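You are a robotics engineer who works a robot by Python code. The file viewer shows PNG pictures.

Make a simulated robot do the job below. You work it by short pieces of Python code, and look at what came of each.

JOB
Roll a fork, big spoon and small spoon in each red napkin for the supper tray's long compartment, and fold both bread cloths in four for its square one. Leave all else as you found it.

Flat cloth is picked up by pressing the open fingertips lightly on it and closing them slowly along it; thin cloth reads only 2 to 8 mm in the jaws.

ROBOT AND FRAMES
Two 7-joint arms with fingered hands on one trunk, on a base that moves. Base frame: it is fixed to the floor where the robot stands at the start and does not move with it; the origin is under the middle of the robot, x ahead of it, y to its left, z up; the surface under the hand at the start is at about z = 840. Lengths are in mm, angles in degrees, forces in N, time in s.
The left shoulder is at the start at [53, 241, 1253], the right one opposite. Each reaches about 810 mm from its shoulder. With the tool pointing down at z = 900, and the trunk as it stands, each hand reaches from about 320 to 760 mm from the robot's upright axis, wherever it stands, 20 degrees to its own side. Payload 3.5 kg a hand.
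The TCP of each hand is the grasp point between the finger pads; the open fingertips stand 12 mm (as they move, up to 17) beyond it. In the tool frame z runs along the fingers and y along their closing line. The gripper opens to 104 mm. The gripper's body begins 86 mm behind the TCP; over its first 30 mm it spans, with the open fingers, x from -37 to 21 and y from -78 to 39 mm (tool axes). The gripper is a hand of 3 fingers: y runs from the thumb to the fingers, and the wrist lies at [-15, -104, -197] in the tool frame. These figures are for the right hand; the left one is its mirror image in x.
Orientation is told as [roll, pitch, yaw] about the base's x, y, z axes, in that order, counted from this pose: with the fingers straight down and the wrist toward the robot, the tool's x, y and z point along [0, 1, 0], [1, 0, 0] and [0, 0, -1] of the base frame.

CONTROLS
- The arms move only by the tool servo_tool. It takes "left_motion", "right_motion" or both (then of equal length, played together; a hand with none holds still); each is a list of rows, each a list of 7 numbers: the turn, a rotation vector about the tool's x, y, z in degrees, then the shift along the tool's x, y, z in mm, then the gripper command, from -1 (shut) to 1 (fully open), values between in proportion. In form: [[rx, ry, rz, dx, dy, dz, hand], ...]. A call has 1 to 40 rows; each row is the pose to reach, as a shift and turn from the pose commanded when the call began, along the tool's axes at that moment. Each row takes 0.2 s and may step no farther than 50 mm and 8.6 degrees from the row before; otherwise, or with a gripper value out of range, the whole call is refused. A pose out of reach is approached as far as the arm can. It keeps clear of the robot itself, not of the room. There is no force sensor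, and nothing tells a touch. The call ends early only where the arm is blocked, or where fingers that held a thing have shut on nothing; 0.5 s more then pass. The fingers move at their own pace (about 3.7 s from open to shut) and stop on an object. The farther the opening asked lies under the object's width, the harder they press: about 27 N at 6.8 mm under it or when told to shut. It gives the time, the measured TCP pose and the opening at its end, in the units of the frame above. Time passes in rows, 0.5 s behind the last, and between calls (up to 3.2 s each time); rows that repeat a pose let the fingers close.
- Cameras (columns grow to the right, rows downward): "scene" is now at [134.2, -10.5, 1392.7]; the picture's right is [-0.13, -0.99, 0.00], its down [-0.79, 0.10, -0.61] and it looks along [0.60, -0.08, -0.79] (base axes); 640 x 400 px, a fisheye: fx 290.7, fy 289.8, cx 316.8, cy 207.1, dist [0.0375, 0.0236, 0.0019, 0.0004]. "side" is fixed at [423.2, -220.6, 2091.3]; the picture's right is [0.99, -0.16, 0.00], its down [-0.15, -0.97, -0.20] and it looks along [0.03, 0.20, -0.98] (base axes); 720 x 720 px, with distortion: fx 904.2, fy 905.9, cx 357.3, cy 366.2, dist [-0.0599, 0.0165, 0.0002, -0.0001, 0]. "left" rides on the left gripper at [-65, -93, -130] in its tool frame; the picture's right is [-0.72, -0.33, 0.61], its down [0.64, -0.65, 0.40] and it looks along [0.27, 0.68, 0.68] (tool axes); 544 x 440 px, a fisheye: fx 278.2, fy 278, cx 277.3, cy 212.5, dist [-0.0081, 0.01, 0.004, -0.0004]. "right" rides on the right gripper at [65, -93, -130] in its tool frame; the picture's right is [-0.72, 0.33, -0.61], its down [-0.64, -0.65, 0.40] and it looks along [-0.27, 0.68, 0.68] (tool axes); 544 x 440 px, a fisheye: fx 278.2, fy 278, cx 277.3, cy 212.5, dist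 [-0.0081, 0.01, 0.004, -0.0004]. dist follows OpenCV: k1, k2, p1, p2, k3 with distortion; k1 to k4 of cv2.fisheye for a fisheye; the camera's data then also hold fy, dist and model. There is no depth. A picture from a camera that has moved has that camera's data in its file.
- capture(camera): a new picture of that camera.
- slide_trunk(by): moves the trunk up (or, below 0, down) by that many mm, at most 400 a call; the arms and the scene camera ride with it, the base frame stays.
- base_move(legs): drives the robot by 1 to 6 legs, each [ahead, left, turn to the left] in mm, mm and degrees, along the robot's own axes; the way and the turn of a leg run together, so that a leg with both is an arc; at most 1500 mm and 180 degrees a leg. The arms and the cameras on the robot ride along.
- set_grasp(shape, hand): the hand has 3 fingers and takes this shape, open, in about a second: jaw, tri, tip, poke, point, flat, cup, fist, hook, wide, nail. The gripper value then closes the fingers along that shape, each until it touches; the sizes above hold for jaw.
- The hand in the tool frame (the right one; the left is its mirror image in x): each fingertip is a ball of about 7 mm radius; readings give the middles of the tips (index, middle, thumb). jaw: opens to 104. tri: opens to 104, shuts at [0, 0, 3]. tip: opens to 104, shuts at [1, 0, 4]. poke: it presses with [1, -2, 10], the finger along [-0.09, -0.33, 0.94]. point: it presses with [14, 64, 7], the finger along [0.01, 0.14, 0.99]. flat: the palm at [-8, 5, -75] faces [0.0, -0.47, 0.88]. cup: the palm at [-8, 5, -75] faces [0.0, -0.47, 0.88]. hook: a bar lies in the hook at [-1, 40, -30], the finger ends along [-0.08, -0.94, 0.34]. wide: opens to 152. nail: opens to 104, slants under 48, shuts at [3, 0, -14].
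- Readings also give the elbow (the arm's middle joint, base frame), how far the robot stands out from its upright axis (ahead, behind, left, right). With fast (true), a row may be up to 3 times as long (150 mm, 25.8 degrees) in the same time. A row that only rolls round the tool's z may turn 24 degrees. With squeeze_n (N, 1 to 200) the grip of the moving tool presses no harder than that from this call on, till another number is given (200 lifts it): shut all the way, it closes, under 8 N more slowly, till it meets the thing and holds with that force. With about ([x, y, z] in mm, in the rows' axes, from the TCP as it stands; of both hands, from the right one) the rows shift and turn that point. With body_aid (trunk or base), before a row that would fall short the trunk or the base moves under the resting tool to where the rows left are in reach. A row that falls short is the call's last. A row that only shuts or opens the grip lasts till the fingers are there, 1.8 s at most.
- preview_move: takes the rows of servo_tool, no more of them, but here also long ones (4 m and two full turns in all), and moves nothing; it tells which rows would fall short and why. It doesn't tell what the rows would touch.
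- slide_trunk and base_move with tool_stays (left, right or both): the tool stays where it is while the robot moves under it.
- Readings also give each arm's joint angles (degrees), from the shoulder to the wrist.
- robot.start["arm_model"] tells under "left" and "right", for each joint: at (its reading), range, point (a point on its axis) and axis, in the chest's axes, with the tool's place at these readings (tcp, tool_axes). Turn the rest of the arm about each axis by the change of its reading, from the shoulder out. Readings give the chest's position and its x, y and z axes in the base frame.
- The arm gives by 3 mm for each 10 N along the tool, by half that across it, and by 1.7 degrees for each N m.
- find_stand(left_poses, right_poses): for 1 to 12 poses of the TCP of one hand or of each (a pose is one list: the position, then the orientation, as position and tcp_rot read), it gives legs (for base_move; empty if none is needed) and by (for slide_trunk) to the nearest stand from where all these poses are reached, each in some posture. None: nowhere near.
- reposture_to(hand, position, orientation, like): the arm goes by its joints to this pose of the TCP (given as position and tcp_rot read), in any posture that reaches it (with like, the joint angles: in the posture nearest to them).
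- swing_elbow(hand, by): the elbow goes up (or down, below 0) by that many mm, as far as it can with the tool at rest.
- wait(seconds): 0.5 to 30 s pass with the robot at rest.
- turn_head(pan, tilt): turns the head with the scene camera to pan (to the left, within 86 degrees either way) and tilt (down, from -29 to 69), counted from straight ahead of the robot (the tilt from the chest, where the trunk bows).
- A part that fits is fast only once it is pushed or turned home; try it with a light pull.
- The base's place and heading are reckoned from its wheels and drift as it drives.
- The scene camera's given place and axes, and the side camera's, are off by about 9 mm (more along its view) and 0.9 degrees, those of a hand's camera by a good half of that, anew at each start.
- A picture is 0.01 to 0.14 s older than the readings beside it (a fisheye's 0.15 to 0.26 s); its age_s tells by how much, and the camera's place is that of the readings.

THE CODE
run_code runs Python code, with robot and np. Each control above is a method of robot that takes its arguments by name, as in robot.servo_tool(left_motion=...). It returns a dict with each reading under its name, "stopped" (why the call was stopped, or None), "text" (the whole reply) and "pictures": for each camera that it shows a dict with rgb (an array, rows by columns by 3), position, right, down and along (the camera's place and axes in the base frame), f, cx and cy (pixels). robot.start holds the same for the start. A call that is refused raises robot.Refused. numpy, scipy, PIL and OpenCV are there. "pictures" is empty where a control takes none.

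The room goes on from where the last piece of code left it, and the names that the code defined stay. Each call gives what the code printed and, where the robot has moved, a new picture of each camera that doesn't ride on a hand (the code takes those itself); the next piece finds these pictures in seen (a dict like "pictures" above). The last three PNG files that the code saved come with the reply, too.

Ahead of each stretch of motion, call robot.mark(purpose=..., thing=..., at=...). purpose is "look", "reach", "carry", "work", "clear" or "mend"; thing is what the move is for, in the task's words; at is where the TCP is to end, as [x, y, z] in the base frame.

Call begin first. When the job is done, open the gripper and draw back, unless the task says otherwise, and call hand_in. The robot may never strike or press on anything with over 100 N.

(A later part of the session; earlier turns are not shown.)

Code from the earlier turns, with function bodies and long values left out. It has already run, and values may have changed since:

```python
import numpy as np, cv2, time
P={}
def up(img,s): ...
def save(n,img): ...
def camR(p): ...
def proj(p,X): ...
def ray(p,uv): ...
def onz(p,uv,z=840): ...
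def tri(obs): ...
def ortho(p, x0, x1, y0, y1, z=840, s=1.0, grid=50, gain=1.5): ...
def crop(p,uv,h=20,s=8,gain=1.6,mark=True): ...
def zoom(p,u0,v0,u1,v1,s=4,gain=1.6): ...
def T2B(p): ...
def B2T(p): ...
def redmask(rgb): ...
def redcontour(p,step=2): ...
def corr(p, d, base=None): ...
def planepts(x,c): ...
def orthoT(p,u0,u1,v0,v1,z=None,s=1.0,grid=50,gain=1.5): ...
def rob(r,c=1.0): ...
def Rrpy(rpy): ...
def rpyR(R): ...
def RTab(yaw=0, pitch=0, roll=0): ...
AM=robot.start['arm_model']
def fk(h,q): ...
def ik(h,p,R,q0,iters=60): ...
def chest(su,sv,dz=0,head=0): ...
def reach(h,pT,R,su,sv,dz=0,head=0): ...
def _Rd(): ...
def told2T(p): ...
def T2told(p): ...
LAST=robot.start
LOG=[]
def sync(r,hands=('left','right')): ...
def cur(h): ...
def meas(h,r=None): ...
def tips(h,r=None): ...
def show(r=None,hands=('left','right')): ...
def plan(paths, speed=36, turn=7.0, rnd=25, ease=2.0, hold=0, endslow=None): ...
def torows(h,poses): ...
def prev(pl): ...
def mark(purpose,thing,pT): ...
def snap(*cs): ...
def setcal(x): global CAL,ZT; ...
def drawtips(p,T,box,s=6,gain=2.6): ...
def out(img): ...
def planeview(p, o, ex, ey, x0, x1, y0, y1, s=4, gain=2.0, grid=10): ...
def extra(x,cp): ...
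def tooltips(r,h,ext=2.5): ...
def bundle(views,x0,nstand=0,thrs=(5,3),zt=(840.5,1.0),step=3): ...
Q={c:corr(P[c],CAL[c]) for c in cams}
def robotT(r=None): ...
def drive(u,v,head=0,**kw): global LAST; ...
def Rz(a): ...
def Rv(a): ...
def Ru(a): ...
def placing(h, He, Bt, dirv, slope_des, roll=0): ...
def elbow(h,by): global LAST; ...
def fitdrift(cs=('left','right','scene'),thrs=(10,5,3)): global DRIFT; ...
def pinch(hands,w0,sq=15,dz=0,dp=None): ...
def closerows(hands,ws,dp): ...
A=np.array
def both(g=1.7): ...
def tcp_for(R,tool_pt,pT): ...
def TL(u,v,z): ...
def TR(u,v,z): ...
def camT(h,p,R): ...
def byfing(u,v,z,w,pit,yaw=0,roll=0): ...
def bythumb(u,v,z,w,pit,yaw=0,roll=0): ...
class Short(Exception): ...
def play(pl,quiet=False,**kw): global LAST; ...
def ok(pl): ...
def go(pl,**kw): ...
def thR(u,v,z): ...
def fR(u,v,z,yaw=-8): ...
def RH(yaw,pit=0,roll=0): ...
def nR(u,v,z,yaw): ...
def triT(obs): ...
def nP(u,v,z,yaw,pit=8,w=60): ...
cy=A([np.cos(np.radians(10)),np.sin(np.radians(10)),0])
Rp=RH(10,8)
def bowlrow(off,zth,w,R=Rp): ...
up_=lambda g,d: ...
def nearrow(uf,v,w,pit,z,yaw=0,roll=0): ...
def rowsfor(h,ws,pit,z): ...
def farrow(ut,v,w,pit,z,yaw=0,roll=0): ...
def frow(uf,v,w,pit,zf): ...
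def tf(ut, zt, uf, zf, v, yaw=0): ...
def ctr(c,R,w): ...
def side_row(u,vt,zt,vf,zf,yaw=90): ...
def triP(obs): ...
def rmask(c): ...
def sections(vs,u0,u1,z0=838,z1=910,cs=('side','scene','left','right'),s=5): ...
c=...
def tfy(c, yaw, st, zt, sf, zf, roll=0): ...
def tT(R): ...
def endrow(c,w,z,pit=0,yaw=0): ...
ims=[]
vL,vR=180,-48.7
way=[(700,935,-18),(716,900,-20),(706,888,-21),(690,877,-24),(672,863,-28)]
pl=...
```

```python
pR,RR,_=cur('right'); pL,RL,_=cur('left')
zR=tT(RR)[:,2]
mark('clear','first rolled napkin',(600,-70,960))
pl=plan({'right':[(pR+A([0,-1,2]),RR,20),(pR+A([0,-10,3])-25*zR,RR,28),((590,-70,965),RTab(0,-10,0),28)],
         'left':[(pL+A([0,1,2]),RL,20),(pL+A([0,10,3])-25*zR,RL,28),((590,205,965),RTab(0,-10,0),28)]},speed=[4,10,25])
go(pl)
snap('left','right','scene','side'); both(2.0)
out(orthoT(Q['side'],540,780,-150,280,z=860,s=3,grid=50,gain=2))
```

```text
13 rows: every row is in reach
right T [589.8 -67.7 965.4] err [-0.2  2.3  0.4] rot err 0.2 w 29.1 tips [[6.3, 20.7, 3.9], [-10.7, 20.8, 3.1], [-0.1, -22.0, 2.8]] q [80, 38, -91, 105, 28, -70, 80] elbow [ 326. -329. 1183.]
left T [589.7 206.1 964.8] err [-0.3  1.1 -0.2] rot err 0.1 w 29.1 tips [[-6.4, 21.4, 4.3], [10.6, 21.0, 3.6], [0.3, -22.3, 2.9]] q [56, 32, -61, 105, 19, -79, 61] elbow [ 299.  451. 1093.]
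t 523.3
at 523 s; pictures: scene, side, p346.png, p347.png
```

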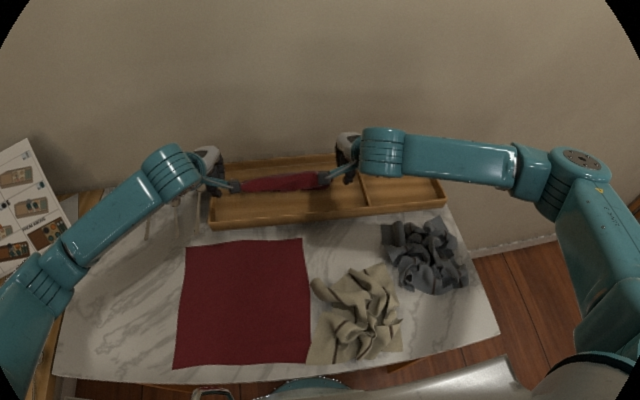

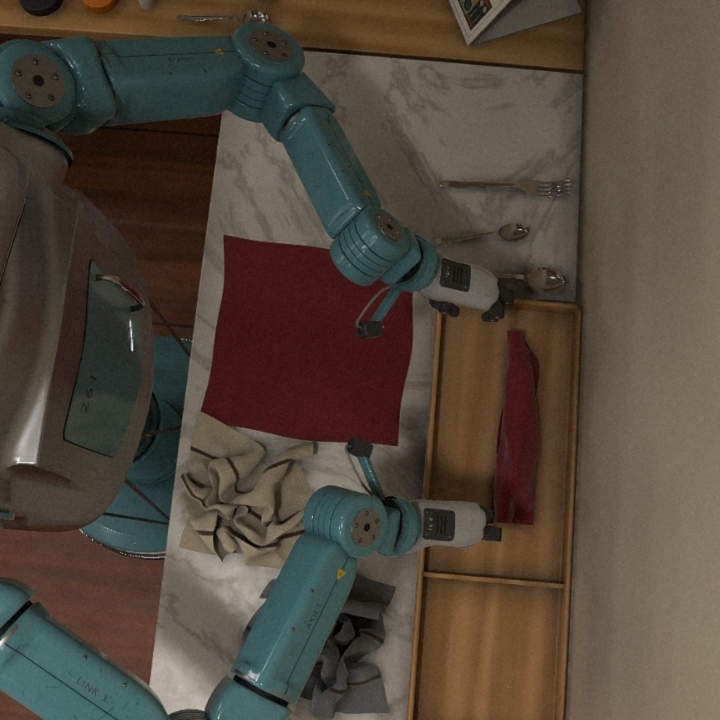

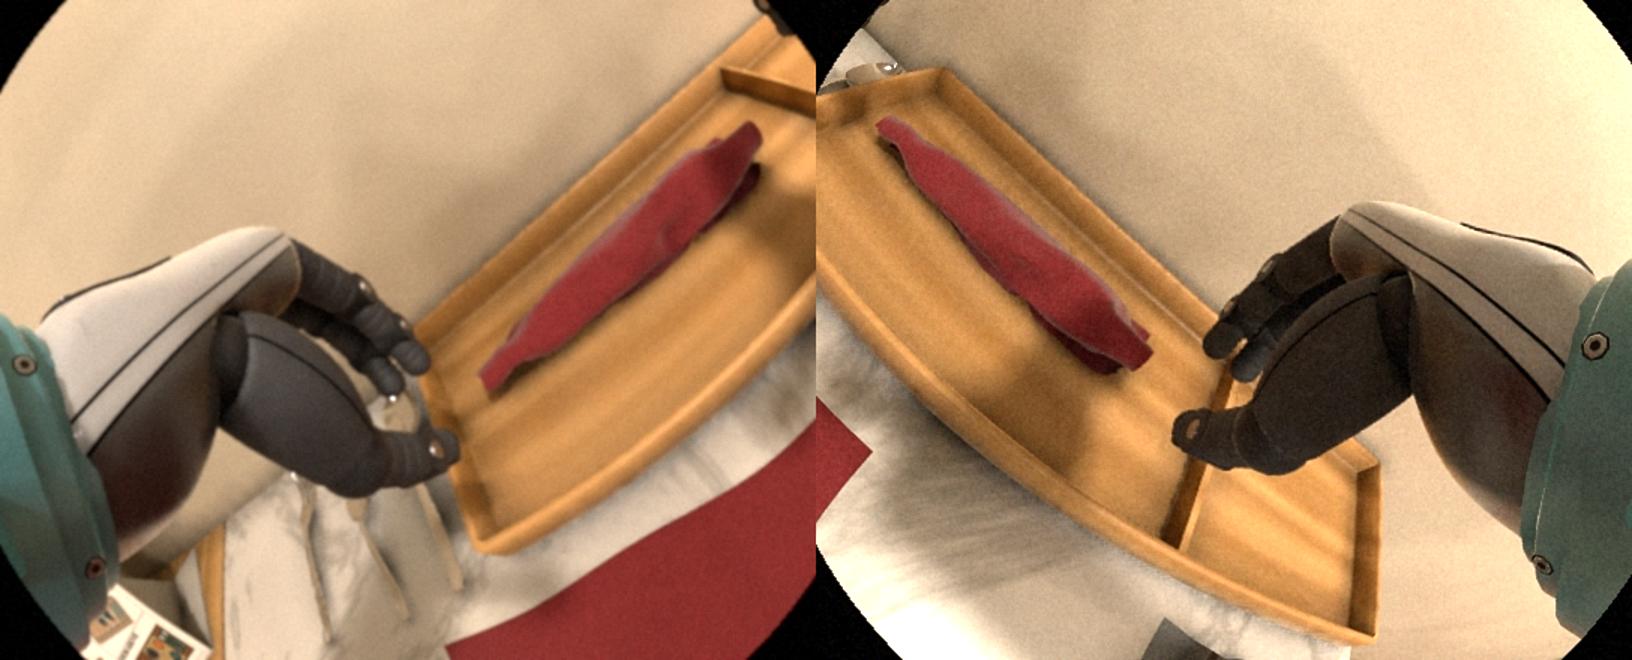

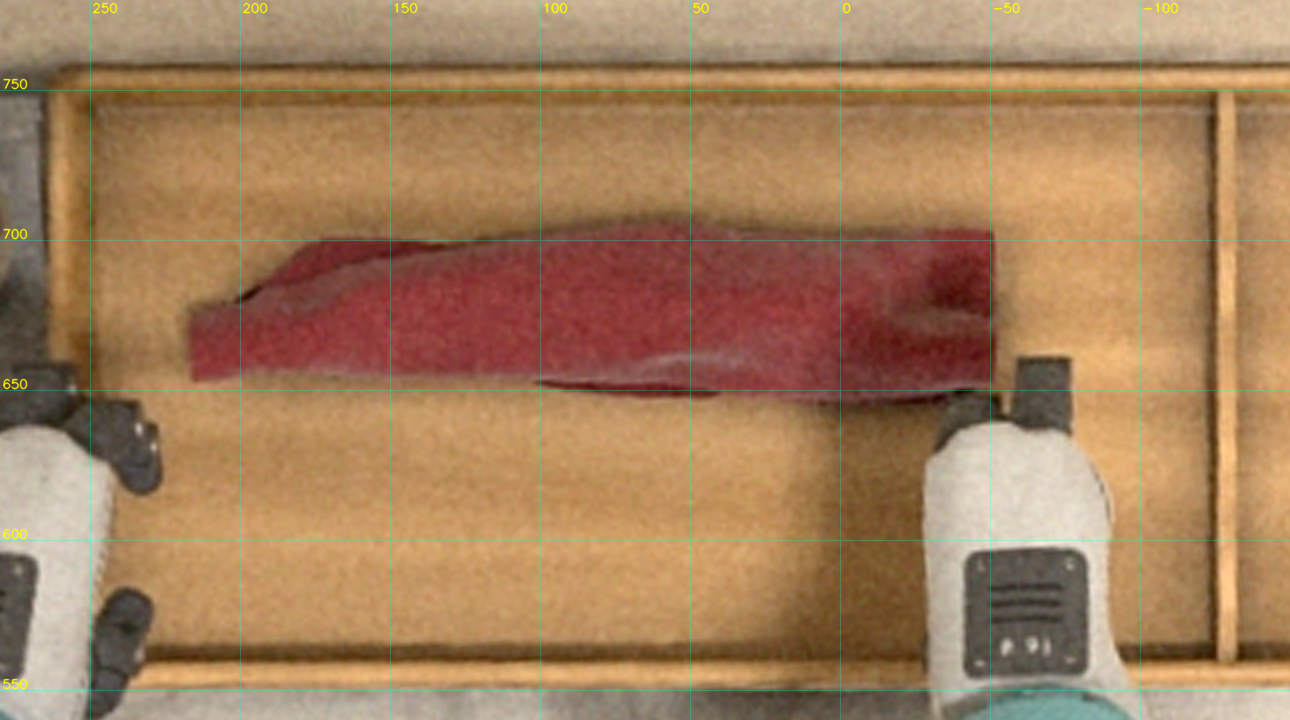

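```python
picks=[(A([650,442,852.]),RH(90)),(A([630,369,852.]),RH(100)),(A([698,308,857.]),RH(90,8))]
def lays(u): return [(A([u,172,861.]),RH(0)),(A([u+10,121,865.]),RH(0,8))]
import itertools, time
t0=time.time(); resu=[]
for sv,head,dz in itertools.product((260,310,360),(0,12,24),(0,-80)):
    m=[reach('right',p,R,58,sv,dz,head)[0] for p,R in picks+lays(385)]
    resu.append((min(m),sv,head,dz,np.round(m,0)))
    print(sv,head,dz,np.round(m,0))
print(time.time()-t0)
```

```text
260 0 0 [-140.  -83. -111.   13.   12.]
260 0 -80 [-108.  -50.  -86.    3.    2.]
260 12 0 [-73. -15. -37.   5.   3.]
260 12 -80 [-32.  26. -23. -34. -41.]
260 24 0 [ 28.  46.  35.  -5. -20.]
260 24 -80 [ 37.  47.  42. -81. -93.]
310 0 0 [-103.  -57.  -90.    8.    9.]
310 0 -80 [-69. -25. -62. -14.   0.]
310 12 0 [-33.  29. -31.   1.   1.]
310 12 -80 [ 19.  36.  12. -64. -55.]
310 24 0 [ 41.  53.  44. -23. -25.]
310 24 -80 [  47.   46.   41. -109. -101.]
360 0 0 [-76. -36. -78.   6.   9.]
360 0 -80 [-41.  -4. -53. -31.  -4.]
360 12 0 [ 17.  39. -15.  -4.   1.]
360 12 -80 [ 32.  42.  31. -80. -53.]
360 24 0 [ 51.  53.  48. -28. -18.]
360 24 -80 [  51.   46.   40. -114.  -87.]
1.358222484588623
at 523 s; pictures: none, as the robot has not moved
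```

```python
def lays(u,pit=0): return [(A([u,172,861.]),RH(0,pit)),(A([u+15,121,865.]),RH(0,8+pit))]
resu=[]
for su,sv,head in itertools.product((30,58),(200,240,280,320,360),(10,14,18,22,26,30,35)):
    mp=[reach('right',p,R,su,sv,0,head)[0] for p,R in picks]
    if min(mp)<0: continue
    ml={u:round(min(reach('right',p,R,su,sv,0,head)[0] for p,R in lays(u,pit))) for u,pit in ((385,0),(386,8),(410,0),(411,8))}
    print(su,sv,head,np.round(mp,0),ml)
```

```text
30 200 35 [ 9. 48. 32.] {385: -13, 386: 0, 410: 1, 411: 3}
30 240 30 [12. 47. 26.] {385: -11, 386: 0, 410: 1, 411: 3}
30 240 35 [39. 56. 42.] {385: -24, 386: -15, 410: -8, 411: 0}
30 280 26 [19. 46. 19.] {385: -7, 386: 0, 410: 1, 411: 3}
30 280 30 [38. 53. 37.] {385: -17, 386: -13, 410: -4, 411: 0}
30 280 35 [50. 56. 49.] {385: -27, 386: -25, 410: -15, 411: -11}
30 320 26 [38. 51. 31.] {385: -15, 386: -12, 410: 0, 411: 1}
30 320 30 [48. 53. 43.] {385: -22, 386: -21, 410: -10, 411: -5}
30 320 35 [58. 56. 50.] {385: -30, 386: -30, 410: -19, 411: -16}
30 360 22 [37. 48. 20.] {385: -10, 386: -5, 410: 1, 411: 3}
30 360 26 [47. 50. 37.] {385: -17, 386: -14, 410: -4, 411: 1}
30 360 30 [55. 52. 46.] {385: -23, 386: -21, 410: -11, 411: -5}
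30 360 35 [61. 56. 50.] {385: -28, 386: -28, 410: -17, 411: -13}
58 200 30 [15. 46. 37.] {385: -14, 386: -3, 410: 0, 411: 3}
58 200 35 [40. 55. 50.] {385: -28, 386: -20, 410: -15, 411: 0}
58 240 26 [26. 46. 36.] {385: -18, 386: -5, 410: 0, 411: 3}
58 240 30 [39. 53. 47.] {385: -28, 386: -18, 410: -13, 411: 0}
58 240 35 [49. 59. 53.] {385: -38, 386: -31, 410: -26, 411: -16}
58 280 22 [30. 45. 33.] {385: -16, 386: -6, 410: 0, 411: 2}
58 280 26 [39. 53. 45.] {385: -25, 386: -18, 410: -9, 411: -4}
58 280 30 [47. 56. 51.] {385: -33, 386: -28, 410: -19, 411: -15}
58 280 35 [57. 59. 53.] {385: -41, 386: -38, 410: -28, 411: -27}
58 320 18 [30. 45. 26.] {385: -12, 386: -8, 410: 0, 411: 2}
58 320 22 [39. 52. 41.] {385: -20, 386: -19, 410: -8, 411: 0}
58 320 26 [47. 54. 49.] {385: -28, 386: -28, 410: -17, 411: -14}
58 320 30 [55. 56. 51.] {385: -35, 386: -34, 410: -24, 411: -23}
58 320 35 [63. 60. 53.] {385: -41, 386: -41, 410: -32, 411: -31}
58 360 14 [29. 43. 13.] {385: -9, 386: 0, 410: 1, 411: 3}
58 360 18 [39. 50. 34.] {385: -16, 386: -13, 410: -4, 411: 1}
58 360 22 [47. 52. 45.] {385: -24, 386: -23, 410: -12, 411: -7}
58 360 26 [54. 54. 48.] {385: -31, 386: -30, 410: -19, 411: -16}
58 360 30 [61. 56. 50.] {385: -35, 386: -36, 410: -25, 411: -23}
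58 360 35 [64. 60. 53.] {385: -38, 386: -41, 410: -30, 411: -29}
at 523 s; pictures: none, as the robot has not moved
```

```python
def lays(pit,roll=0): return [(A([381,167,861.]),RTab(0,pit,roll)),(A([419,116,865.]),RTab(0,8+min(pit,8),roll))]
for su,sv,head,dz in [(58,240,24,0),(58,260,22,0),(58,280,20,0),(58,300,18,0),(58,320,16,0),(58,345,14,0),(58,370,13,0),(58,300,22,40),(58,340,19,40),(58,370,17,40),(58,370,22,80)]:
    mp=[reach('right',p,R,su,sv,dz,head)[0] for p,R in picks]
    ml={pit:np.round([reach('right',p,R,su,sv,dz,head)[0] for p,R in lays(pit)]) for pit in (0,10,18)}
    print(su,sv,head,dz,np.round(mp,0),ml)
print(reach('right',*lays(10)[0],58,300,0,18)[1].round(0)); print([j['range'] for j in AM['right']['joints']] if 'joints' in AM['right'] else AM['right'].keys())
```

```text
58 240 24 0 [-4. 42. 28.] {0: array([0., 0.]), 10: array([1., 3.]), 18: array([3., 3.])}
58 260 22 0 [11. 42. 26.] {0: array([-4.,  0.]), 10: array([0., 3.]), 18: array([2., 3.])}
58 280 20 0 [16. 41. 23.] {0: array([-8.,  1.]), 10: array([-3.,  4.]), 18: array([2., 4.])}
58 300 18 0 [19. 41. 18.] {0: array([-10.,   1.]), 10: array([-4.,  5.]), 18: array([2., 5.])}
58 320 16 0 [19. 41. 10.] {0: array([-10.,   2.]), 10: array([-4.,  6.]), 18: array([2., 6.])}
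58 345 14 0 [22. 41. -7.] {0: array([-10.,   4.]), 10: array([0., 7.]), 18: array([3., 7.])}
58 370 13 0 [ 29.  43. -47.] {0: array([-9.,  5.]), 10: array([0., 9.]), 18: array([3., 9.])}
58 300 22 40 [19. 45. 21.] {0: array([4., 6.]), 10: array([4., 9.]), 18: array([6., 9.])}
58 340 19 40 [26. 46. 11.] {0: array([4., 8.]), 10: array([ 4., 11.]), 18: array([ 7., 11.])}
58 370 17 40 [29. 45. -4.] {0: array([ 4., 10.]), 10: array([ 5., 13.]), 18: array([ 7., 13.])}
58 370 22 80 [29. 45. -3.] {0: array([12., 15.]), 10: array([11., 17.]), 18: array([13., 17.])}
[ 36.  61. -82. 144.  12. -92. 101.]
dict_keys(['at', 'range', 'point', 'axis', 'slides', 'tcp', 'tool_axes'])
at 523 s; pictures: none, as the robot has not moved
```

```python
print(LAST['text'][:3000]); print([k for k in LAST.keys()]); print(AM['right']['range'])
print(robot.start['text'][:2500])
```

```text
t: 523.3
left_position: [622.8, 56.0, 964.8]
left_tcp_rot: [-0.1, -10.0, -14.4]
left_width: 29.1
left_shape: jaw
left_fingertips: [[-6.4, 21.4, 4.3], [10.6, 21.0, 3.6], [0.3, -22.3, 2.9]]
left_joint angles: [56.1, 31.7, -60.9, 105.0, 18.6, -79.0, 60.6]
left_elbow: [402.0, 365.0, 1093.0]
right_position: [555.2, -209.3, 965.4]
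right_tcp_rot: [-0.1, -10.1, -14.2]
right_width: 29.1
right_shape: jaw
right_fingertips: [[6.3, 20.7, 3.9], [-10.7, 20.8, 3.1], [-0.1, -22.0, 2.8]]
right_joint angles: [79.7, 37.6, -91.3, 105.2, 28.5, -69.5, 80.2]
right_elbow: [235.0, -397.0, 1183.0]
left joints allow a turn about the tool's z of: [150.0, -60.0]
right joints allow a turn about the tool's z of: [140.0, -50.0]
trunk travel left (down, up): [-348.0, 406.0]
robot x, y, heading: [48.4, 71.8, -14.4]
stands out: [620.0, 240.0, 450.0, 460.0]
chest position: [76.9, 58.8, 1254.2]
chest axes: [[0.964, -0.2494, -0.092], [0.2504, 0.9681, 0.0], [0.0891, -0.0231, 0.9958]]
head pan, tilt: [-7.3, 52.5]
['stopped', 'text', 't', 'left_position', 'left_tcp_rot', 'left_width', 'left_shape', 'left_fingertips', 'left_joint angles', 'left_elbow', 'right_position', 'right_tcp_rot', 'right_width', 'right_shape', 'right_fingertips', 'right_joint angles', 'right_elbow', "left joints allow a turn about the tool's z of", "right joints allow a turn about the tool's z of", 'trunk travel left (down, up)', 'robot x, y, heading', 'stands out', 'chest position', 'chest axes', 'head pan, tilt', 'pictures']
[[-66.0, 170.0], [-23.0, 147.0], [-147.0, 147.0], [2.0, 144.0], [-164.0, 164.0], [-115.0, 115.0], [-172.0, 172.0]]
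t: 0.0
left_position: [380.1, 152.6, 994.4]
left_tcp_rot: [0.0, 0.0, 0.0]
left_width: 103.8
left_shape: jaw
left_fingertips: [[-6.2, 58.0, 2.7], [10.8, 59.1, 3.7], [-0.3, -59.0, 2.0]]
left_joint angles: [13.2, -5.6, -16.7, 142.4, -14.1, -114.8, 6.2]
left_elbow: [121.0, 203.0, 961.0]
right_position: [445.1, -159.3, 1020.4]
right_tcp_rot: [0.1, 0.0, -0.1]
right_width: 103.5
right_shape: jaw
right_fingertips: [[6.1, 58.1, 3.0], [-11.3, 59.3, 3.4], [-0.6, -58.9, 1.4]]
right_joint angles: [61.3, 43.0, -59.8, 130.1, 37.9, -98.3, 69.0]
right_elbow: [258.0, -428.0, 1133.0]
trunk travel left (down, up): [-349.0, 405.0]
robot x, y, heading: [0.4, 5.0, -0.0]
stands out: [520.0, 240.0, 300.0, 500.0]
chest position: [32.9, -0.0, 1255.3]
chest axes: [[0.9958, 0.0, -0.0913], [0.0, 1.0, 0.0], [0.0913, 0.0, 0.9958]]
head pan, tilt: [-7.3, 52.5]
at 523 s; pictures: none, as the robot has not moved
```

```python
resu=[]
for sv,head,dz in itertools.product((220,260,300,340),(22,26,30,34),(40,70,100,130)):
    mp=[reach('right',p,R,54,sv,dz,head)[0] for p,R in picks]
    if min(mp)<15: continue
    ml=[reach('right',p,R,54,sv,dz,head)[0] for p,R in lays(0)]
    resu.append((min(min(mp)/2.2,min(ml)),sv,head,dz,np.round(mp),np.round(ml)))
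for r_ in sorted(resu,key=lambda t:-t[0])[:12]: print(r_)
out(orthoT(Q['side'],520,760,260,480,z=845,s=5,grid=20,gain=2))
```

```text
(np.float64(14.343452357702802), 300, 34, 100, array([35., 51., 34.]), array([14., 15.]))
(np.float64(14.28485298261009), 340, 34, 100, array([45., 55., 39.]), array([14., 16.]))
(np.float64(12.539682008887548), 340, 30, 100, array([35., 49., 28.]), array([15., 17.]))
(np.float64(9.951582375183724), 340, 34, 130, array([31., 45., 22.]), array([21., 23.]))
(np.float64(8.673010786892092), 340, 26, 70, array([36., 50., 29.]), array([ 9., 12.]))
(np.float64(8.453075285497135), 300, 30, 70, array([36., 52., 35.]), array([ 8., 10.]))
(np.float64(8.257900328696195), 260, 34, 70, array([34., 53., 39.]), array([9., 8.]))
(np.float64(7.997570134254801), 340, 30, 70, array([46., 57., 41.]), array([ 8., 11.]))
(np.float64(7.66561127315066), 300, 34, 70, array([46., 59., 45.]), array([8., 9.]))
(np.float64(7.603184468960251), 340, 34, 70, array([54., 63., 49.]), array([ 8., 10.]))
(np.float64(7.024843499012602), 300, 26, 70, array([15., 44., 17.]), array([ 9., 11.]))
(np.float64(3.736075742488879), 260, 30, 40, array([33., 52., 38.]), array([4., 4.]))
at 523 s; pictures: p348.png
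```

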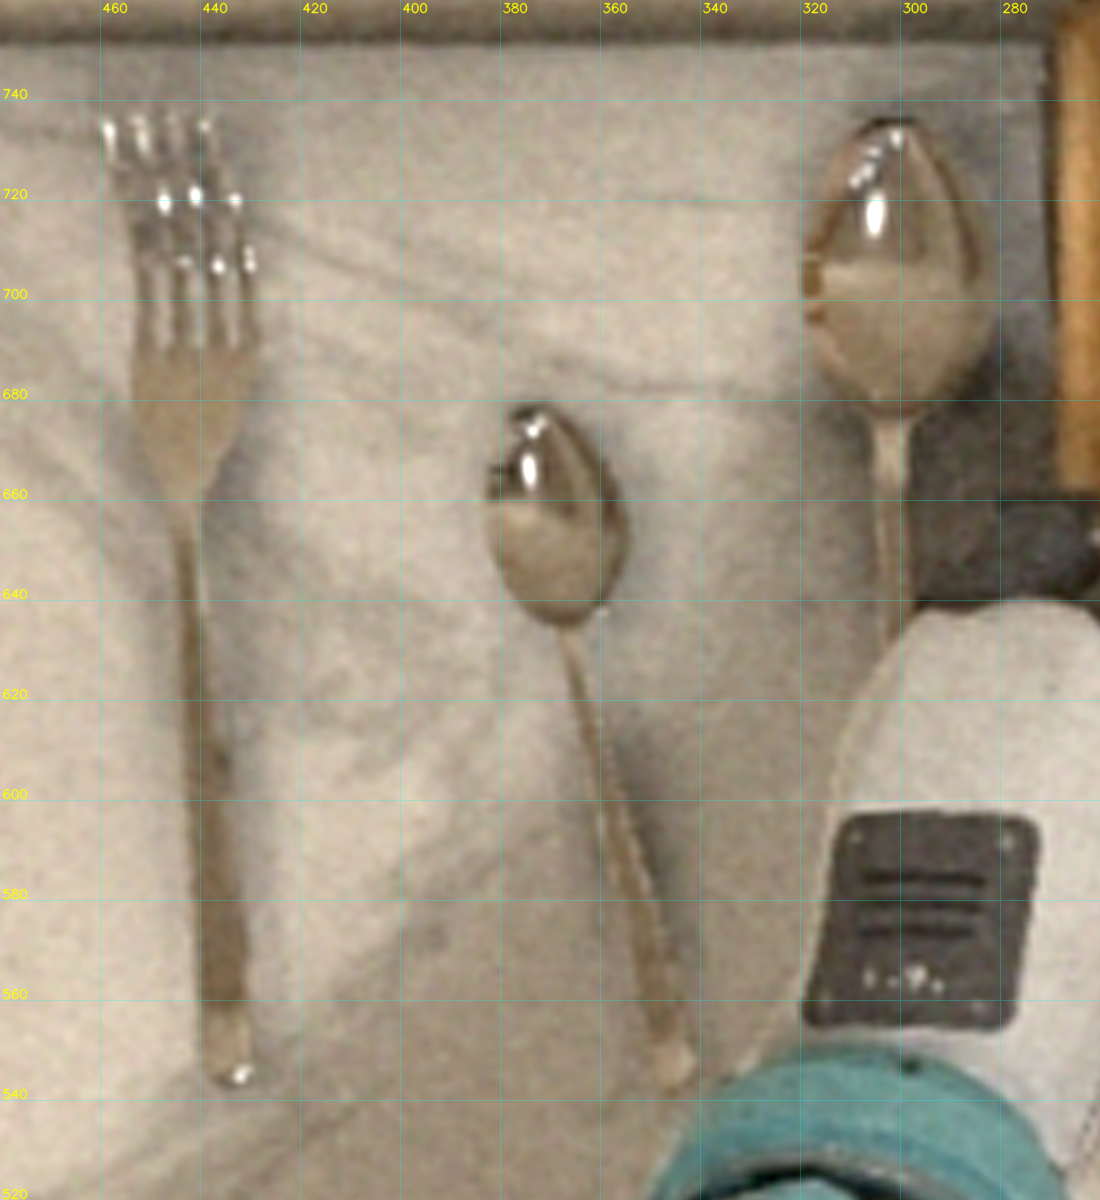

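```python
print(c,cy); print(tT(Rp).round(2))
# how the successful big-spoon grip went: readings from the log
for r in LOG:
    if 'right_position' in r and 300<r['t']<392:
        p=told2T(r['right_position']); print(round(r['t']),p.round(0),np.round(r['right_tcp_rot']),r['right_width'])
```

```text
right [0.98480775 0.17364818 0.        ]
[[-0.17  0.98 -0.14]
 [ 0.98  0.17 -0.02]
 [ 0.   -0.14 -0.99]]
301 [362. 462. 861.] [ -0.   0. -40.] 0.0
303 [359. 464. 853.] [ -0.  -0. -36.] 22.6
306 [359. 464. 854.] [  0.   0. -36.] 0.0
308 [355. 557. 857.] [  8.   2. -30.] 0.0
312 [353. 553. 879.] [  8.   2. -30.] 27.0
314 [360. 401. 866.] [ -0.   0. -15.] 27.0
316 [360. 378. 862.] [  0.   0. -15.] 38.8
318 [473. 496. 862.] [ -0.   8. -25.] 58.9
320 [438. 493. 863.] [ -0.   8. -23.] 58.9
323 [302. 316. 905.] [ 5. -1. -5.] 54.2
325 [301. 316. 905.] [ 5. -1. -5.] 54.2
328 [302. 316. 905.] [ 5. -1. -5.] 54.2
329 [302. 316. 905.] [ 5. -1. -5.] 54.2
336 [302. 316. 905.] [ 5. -1. -5.] 54.2
338 [302. 316. 905.] [ 5. -1. -5.] 54.2
342 [508. 427. 885.] [ 0.  0. 18.] 26.7
344 [499. 423. 854.] [ 0. -0. 12.] 47.1
345 [499. 423. 854.] [ 0. -0. 12.] 29.8
347 [499. 424. 862.] [ 0. -0. 12.] 35.3
348 [502. 425. 861.] [ 0. -0. 12.] 22.3
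354 [503. 426. 864.] [ 0. -0. 12.] 8.1
356 [460. 463. 882.] [ 0.  0. 22.] 19.2
358 [446. 470. 856.] [ 0. -0. 21.] 15.2
361 [446. 469. 854.] [ 0.  0. 20.] 8.7
364 [338. 485. 866.] [ -0.   0. -16.] 7.4
366 [334. 495. 862.] [ -5.  -0. -19.] 5.6
369 [507. 427. 880.] [ 0.  0. -4.] 24.2
370 [506. 422. 856.] [ 0.  0. -5.] 24.2
372 [506. 422. 857.] [ 0.  0. -5.] 9.9
374 [512. 423. 860.] [ 0.  8. -5.] 24.5
375 [515. 422. 855.] [ 0.  8. -5.] 27.0
376 [509. 421. 853.] [ 0.  8. -5.] 17.1
377 [509. 421. 856.] [ 0.  8. -5.] 0.0
378 [508. 421. 874.] [ 0.  8. -5.] 0.0
381 [382. 427. 865.] [ -0.   8. -15.] 0.0
383 [391. 424. 889.] [  0.   8. -14.] 26.7
386 [300. 372. 864.] [  0.  -2. -15.] 35.0
387 [296. 376. 853.] [  0.  -2. -15.] 36.6
389 [304. 376. 853.] [  0.  -3. -15.] 22.6
391 [310. 376. 852.] [  0.  -2. -15.] 9.9
at 523 s; pictures: none, as the robot has not moved
```

```python
mark('reach','second big spoon',(698,310,856))
pl=plan({'right':[((529,-221,935),RH(58,8),26)],'left':[((470,110,935),RTab(-20,0,0),28)]},speed=[25],turn=8)
go(pl)
r=robot.slide_trunk(by=90); LAST=r; LOG.append(r); sync(r); show(r)
drive(52,300,32)
fitdrift(('left','right','scene'))
print(robotT(),cur('left')[0],cur('right')[0])
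both(2.0)
```

```text
10 rows: every row is in reach
right T [ 528.4 -219.1  936.1] err [-0.6  1.9  1.1] rot err 0.2 w 27.6 tips [[6.7, 19.5, 4.1], [-10.8, 19.8, 4.3], [0.0, -21.0, 2.9]] q [87, 58, -98, 89, 102, -49, -34] elbow [ 260. -409. 1222.]
left T [470.1 110.8 935.8] err [0.1 0.8 0.8] rot err 0.2 w 29.1 tips [[-6.4, 21.4, 4.3], [10.6, 21.0, 3.6], [0.3, -22.3, 2.9]] q [54, 26, -69, 117, 26, -85, 56] elbow [ 300.  423. 1075.]
t 525.9
left T [ 470.5  111.1 1024.2] err [0. 0. 0.] rot err 0.0 w 29.1 tips [[-6.4, 21.4, 4.3], [10.6, 21.0, 3.6], [0.3, -22.3, 2.9]] q [38, 18, -51, 113, 18, -89, 38] elbow [ 247.  384. 1113.]
right T [ 529.3 -219.1 1024.4] err [0. 0. 0.] rot err 0.0 w 27.6 tips [[6.7, 19.5, 4.1], [-10.8, 19.8, 4.3], [0.0, -21.0, 2.9]] q [57, 52, -57, 84, 85, -67, -36] elbow [ 238. -388. 1236.]
t 527.6
leg [ 83.6 208.5] 32.1
left T [ 404.1  560.9 1025.4] err [0. 0. 0.] rot err 0.0 w 29.1 tips [[-6.4, 21.4, 4.3], [10.6, 21.0, 3.6], [0.3, -22.3, 2.9]] q [38, 18, -51, 113, 18, -89, 38] elbow [  71.  672. 1113.]
right T [ 629.8  313.  1025.7] err [0. 0. 0.] rot err 0.0 w 27.6 tips [[6.7, 19.5, 4.1], [-10.8, 19.8, 4.3], [0.0, -21.0, 2.9]] q [57, 51, -57, 84, 85, -68, -36] elbow [ 476.   15. 1237.]
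t 529.9
robot [ 51.9 290.7  31.8]
drift [-0.57 -7.42 -0.45] rms 0.59 {'left': 40, 'right': 70, 'scene': 49}
(np.float64(52.838916013045605), np.float64(288.43542099052013), np.float64(31.55409182230634)) [ 406.17815951  557.08094767 1025.4       ] [ 630.84369244  308.18810263 1025.7       ]
at 530 s; pictures: scene, side, p349.png
```

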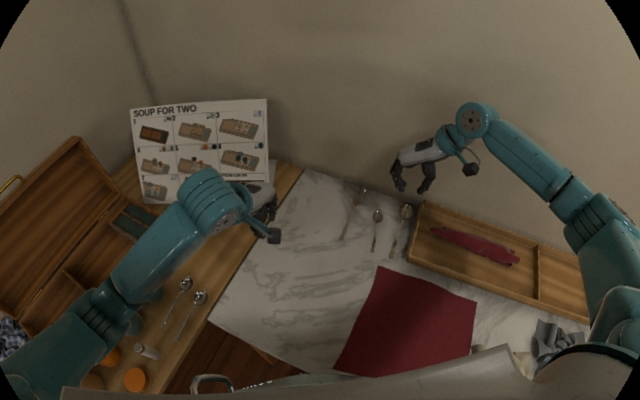

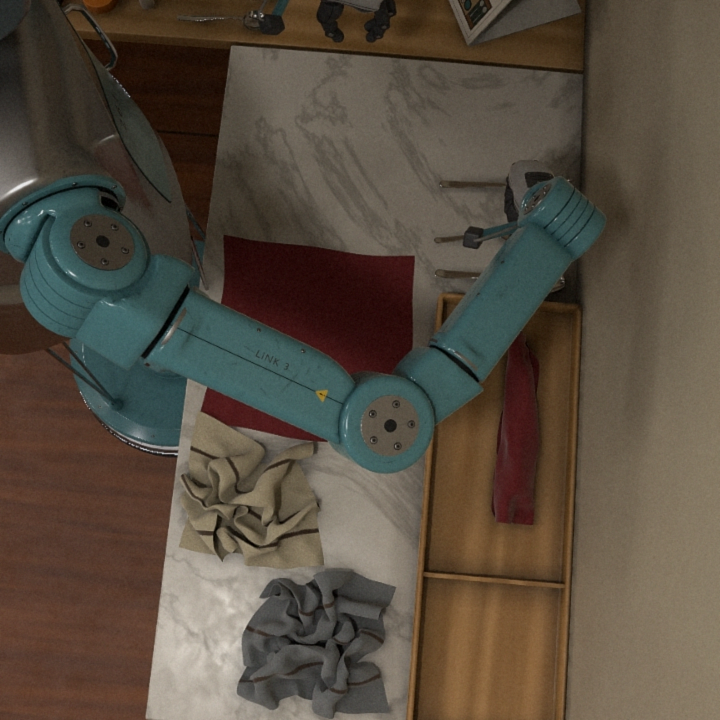

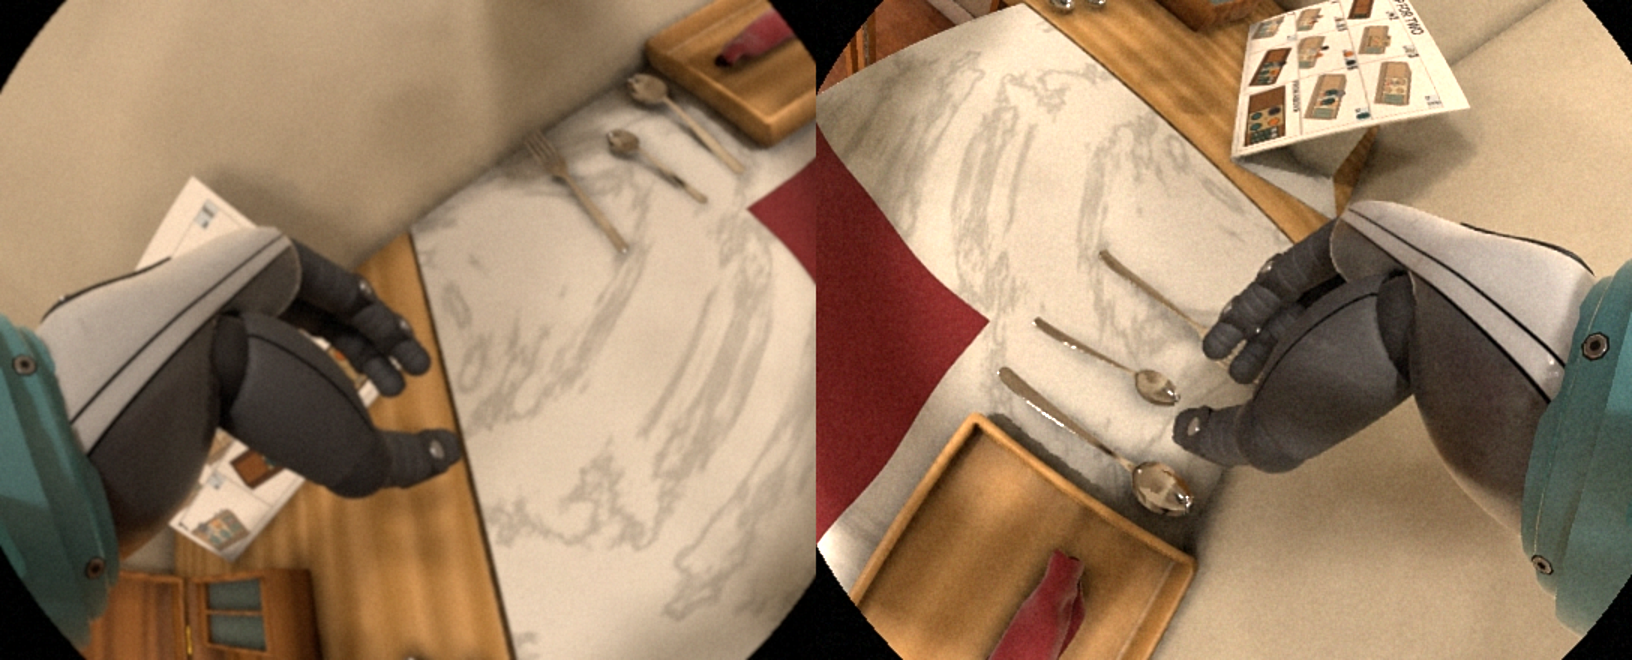

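```python
p,R,w=cur('right'); wr=p+tT(R)@A([-15,-104,-197]); print('wrist',wr.round(0))
for z in (wr[2]-20,wr[2],wr[2]+20): print(z,B2T(onz(Q['side'],[(606,220)],z)[0]).round(0))
out(np.hstack([orthoT(Q[c_],640,770,250,350,z=849,s=5,grid=10,gain=2) for c_ in ('right','left','scene')]))
out(zoom(P['scene'],380,90,520,220,s=7,gain=2))
```

```text
wrist [ 646.  233. 1235.]
1215.3621728913795 [ 695.  249. 1215.]
1235.3621728913795 [ 690.  241. 1235.]
1255.3621728913795 [ 684.  233. 1255.]
at 530 s; pictures: p350.png, p351.png
```

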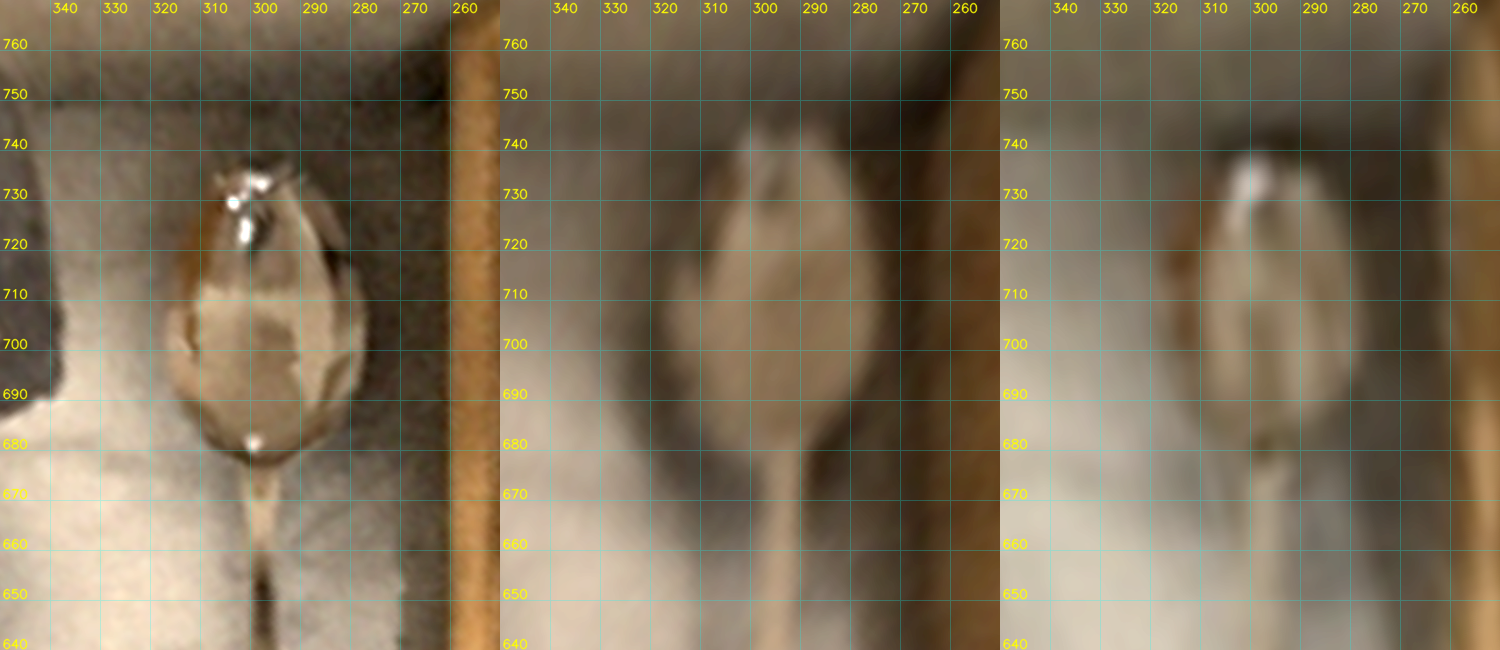

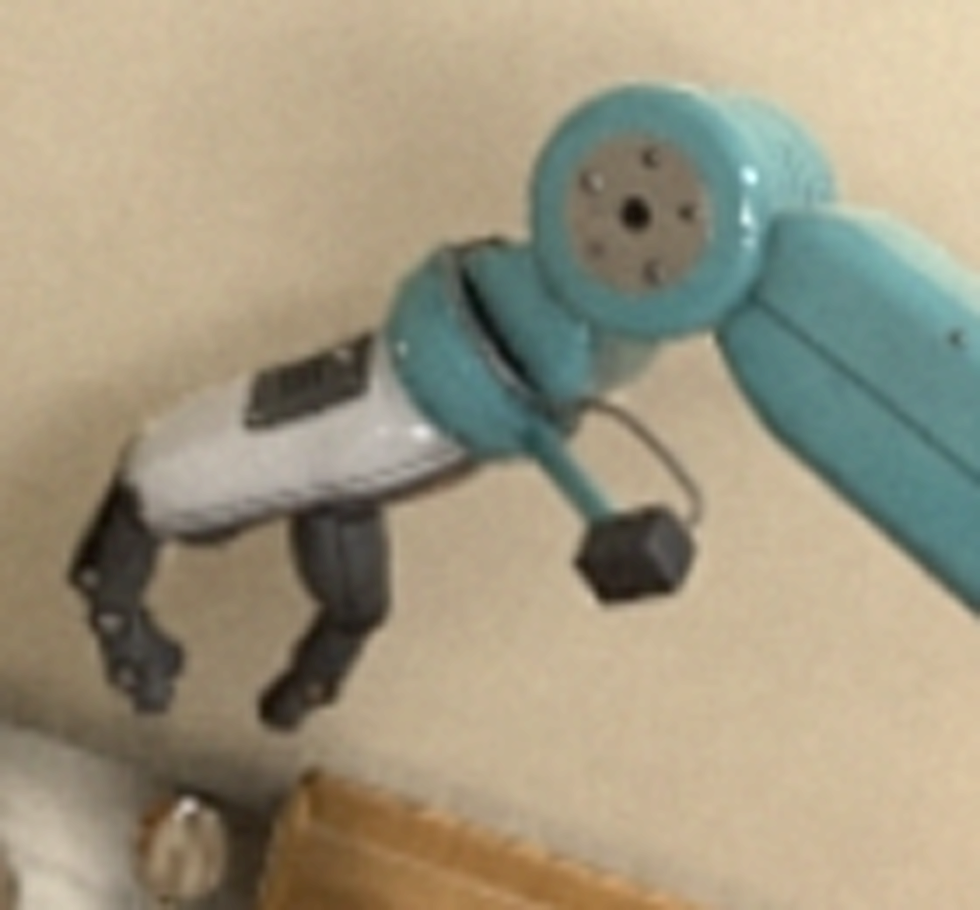

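```python
for rl in (8,-8):
    R_=RH(90,8,rl); print(rl,(tT(R_)@A([-15,-104,-197])).round(0))
rl=8 if (tT(RH(90,8,8))@A([-15,-104,-197]))[0]<0 else -8
Rp=RH(90,8,rl)
def bowlrow2(cb,zth,w,R): return (tcp_for(R,(0,-7.6-w/2,3.0),A([cb[0],cb[1],zth])),R,w)
hv=bowlrow2((698,297),885,26,Rp); print(hv[0])
pl=plan({'right':[((680,313,950),Rp,26),hv],'left':[((425,560,985),RTab(0,0,0),28),((440,560,960),RTab(-8,0,0),28)]},speed=[28,16])
go(pl,squeeze_n=12)
snap('left','right','scene','side'); both(2.0)
out(np.hstack([orthoT(Q[c_],640,770,250,350,z=850,s=5,grid=10,gain=2.2) for c_ in ('right','left','scene')]))
print(tips('right').round(1))
```

```text
8 [ 42. -76. 206.]
-8 [-13. -76. 210.]
[697.5824807  317.81297825 885.07492666]
10 rows: every row is in reach
right T [697.1 318.4 885.1] err [-0.4  0.6  0. ] rot err 0.3 w 27.6 tips [[6.7, 19.5, 4.1], [-10.8, 19.8, 4.3], [0.0, -21.0, 2.9]] q [52, 33, -56, 46, 83, -52, -65] elbow [ 465.   94. 1185.]
left T [440.3 560.  960. ] err [ 0.3 -0.   0. ] rot err 0.2 w 29.1 tips [[-6.4, 21.4, 4.3], [10.6, 21.0, 3.6], [0.3, -22.3, 2.9]] q [40, 18, -54, 95, 31, -67, 15] elbow [  77.  677. 1119.]
t 532.3
[[691.  337.  877.5]
 [708.4 337.7 879.7]
 [697.6 297.2 885.1]]
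at 532 s; pictures: scene, side, p352.png, p353.png
```

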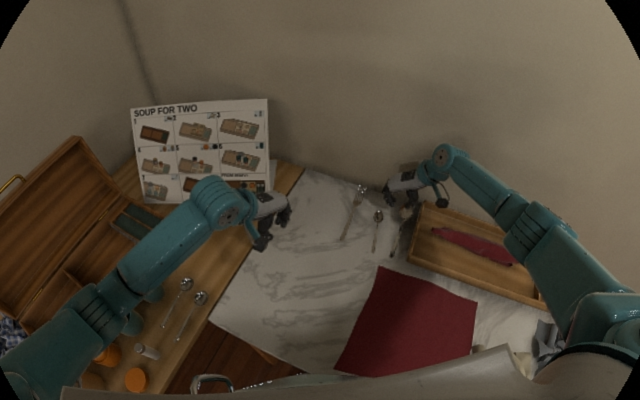

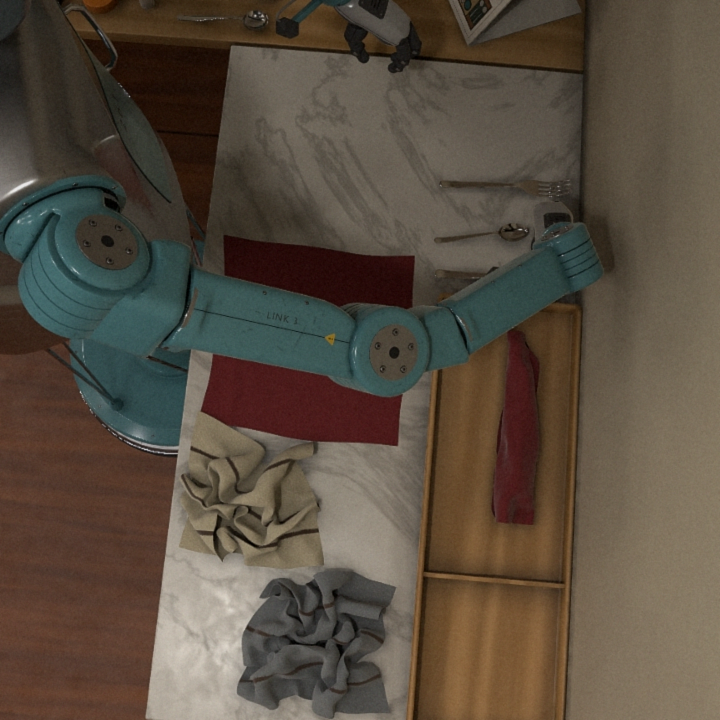

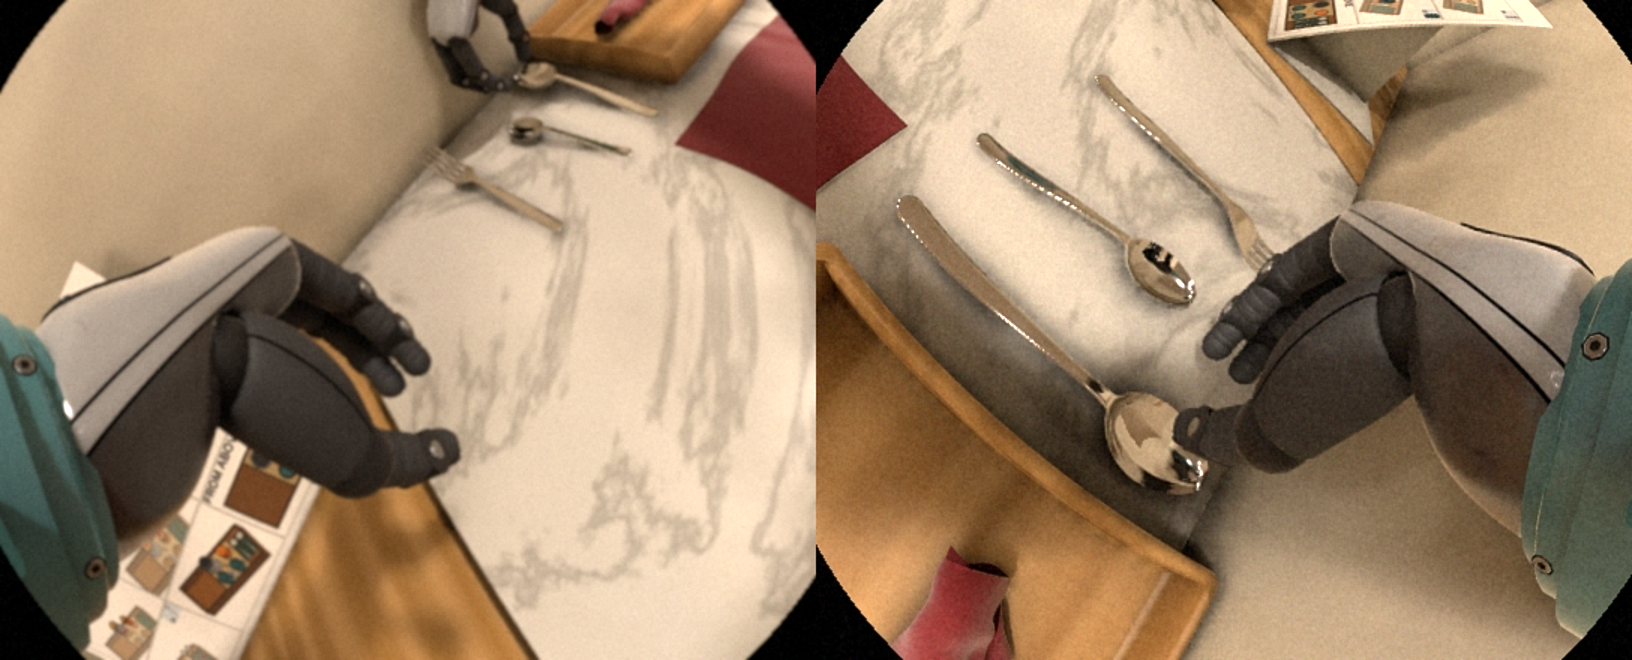

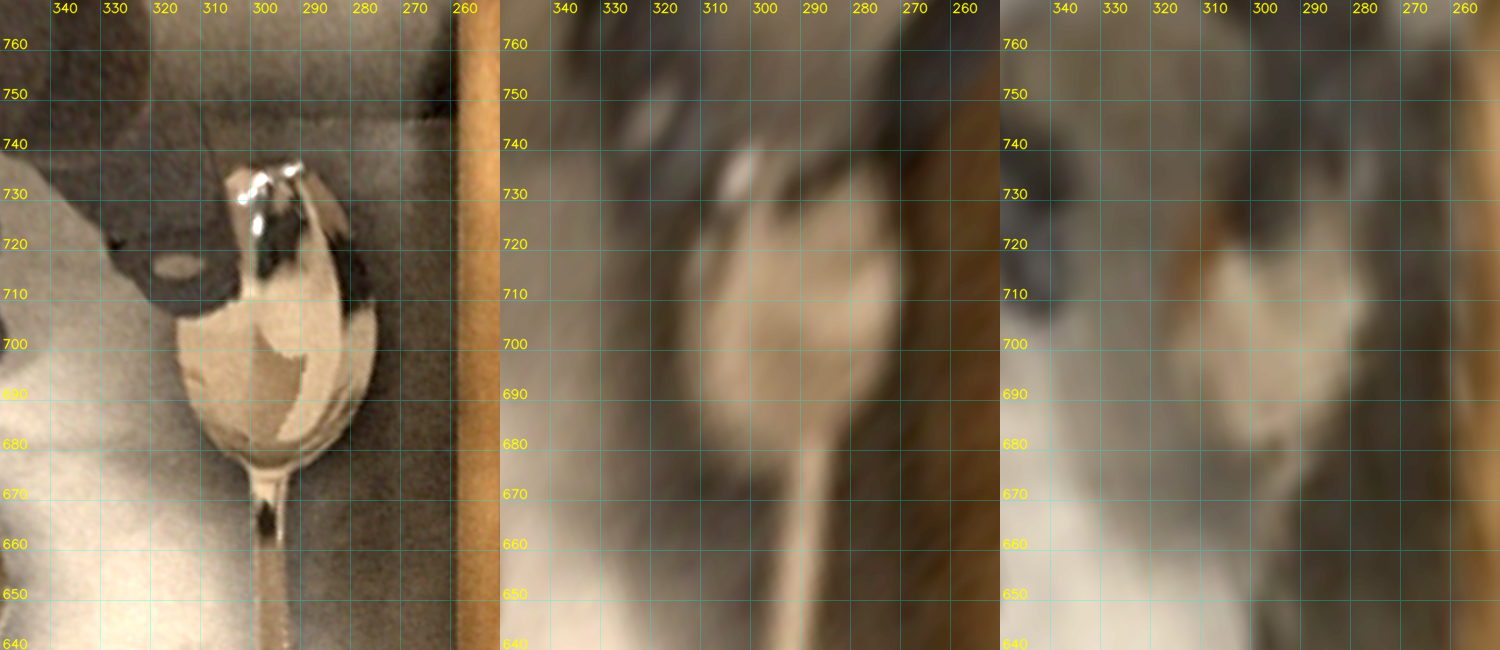

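```python
cb=(699,295)
go(plan({'right':[bowlrow2(cb,866,26,Rp),bowlrow2(cb,855,26,Rp)]},speed=[12,6],hold=0),squeeze_n=12)
print(tips('right').round(1))
rows=[]
for w_,z_ in ((23,854.4),(20,853.8),(17,853.2)): rows+=[bowlrow2(cb,z_,w_,Rp)]*2
p_=rows[-1][0].copy(); print(p_)
rows+=[(p_+A([0,0,0.3]),Rp,12),(p_+A([0,0,0.5]),Rp,6),(p_+A([0,0,0.8]),Rp,0)]+[(p_+A([0,0,0.8]),Rp,0)]*3
play({'right':rows},squeeze_n=12)
print(tips('right').round(1))
snap('left','right'); out(np.hstack([zoom(P['left'],260,0,440,140,s=4,gain=2.2),zoom(P['right'],150,190,330,330,s=4,gain=2.2)]))
```

```text
6 rows: every row is in reach
right T [698.6 316.4 855.7] err [-0.   0.6  0.6] rot err 0.3 w 27.9 tips [[6.7, 19.5, 4.1], [-10.8, 19.8, 4.3], [0.0, -21.0, 2.9]] q [52, 28, -54, 35, 85, -50, -74] elbow [ 460.  119. 1177.]
t 534.2
[[692.5 335.  848.1]
 [709.8 335.7 850.3]
 [699.  295.2 855.7]]
[698.5824807  311.35677194 853.90120562]
right T [698.7 311.1 854.2] err [ 0.1 -0.2 -0.5] rot err 0.2 w 0.0 tips [[6.0, 5.5, 4.4], [-10.2, 4.1, 2.7], [0.1, -2.6, 1.5]] q [52, 29, -54, 36, 85, -50, -74] elbow [ 460.  115. 1176.]
t 537.8
[[693.3 315.9 848.3]
 [709.1 315.1 852.4]
 [698.8 308.4 853.1]]
at 538 s; pictures: scene, side, p354.png
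```

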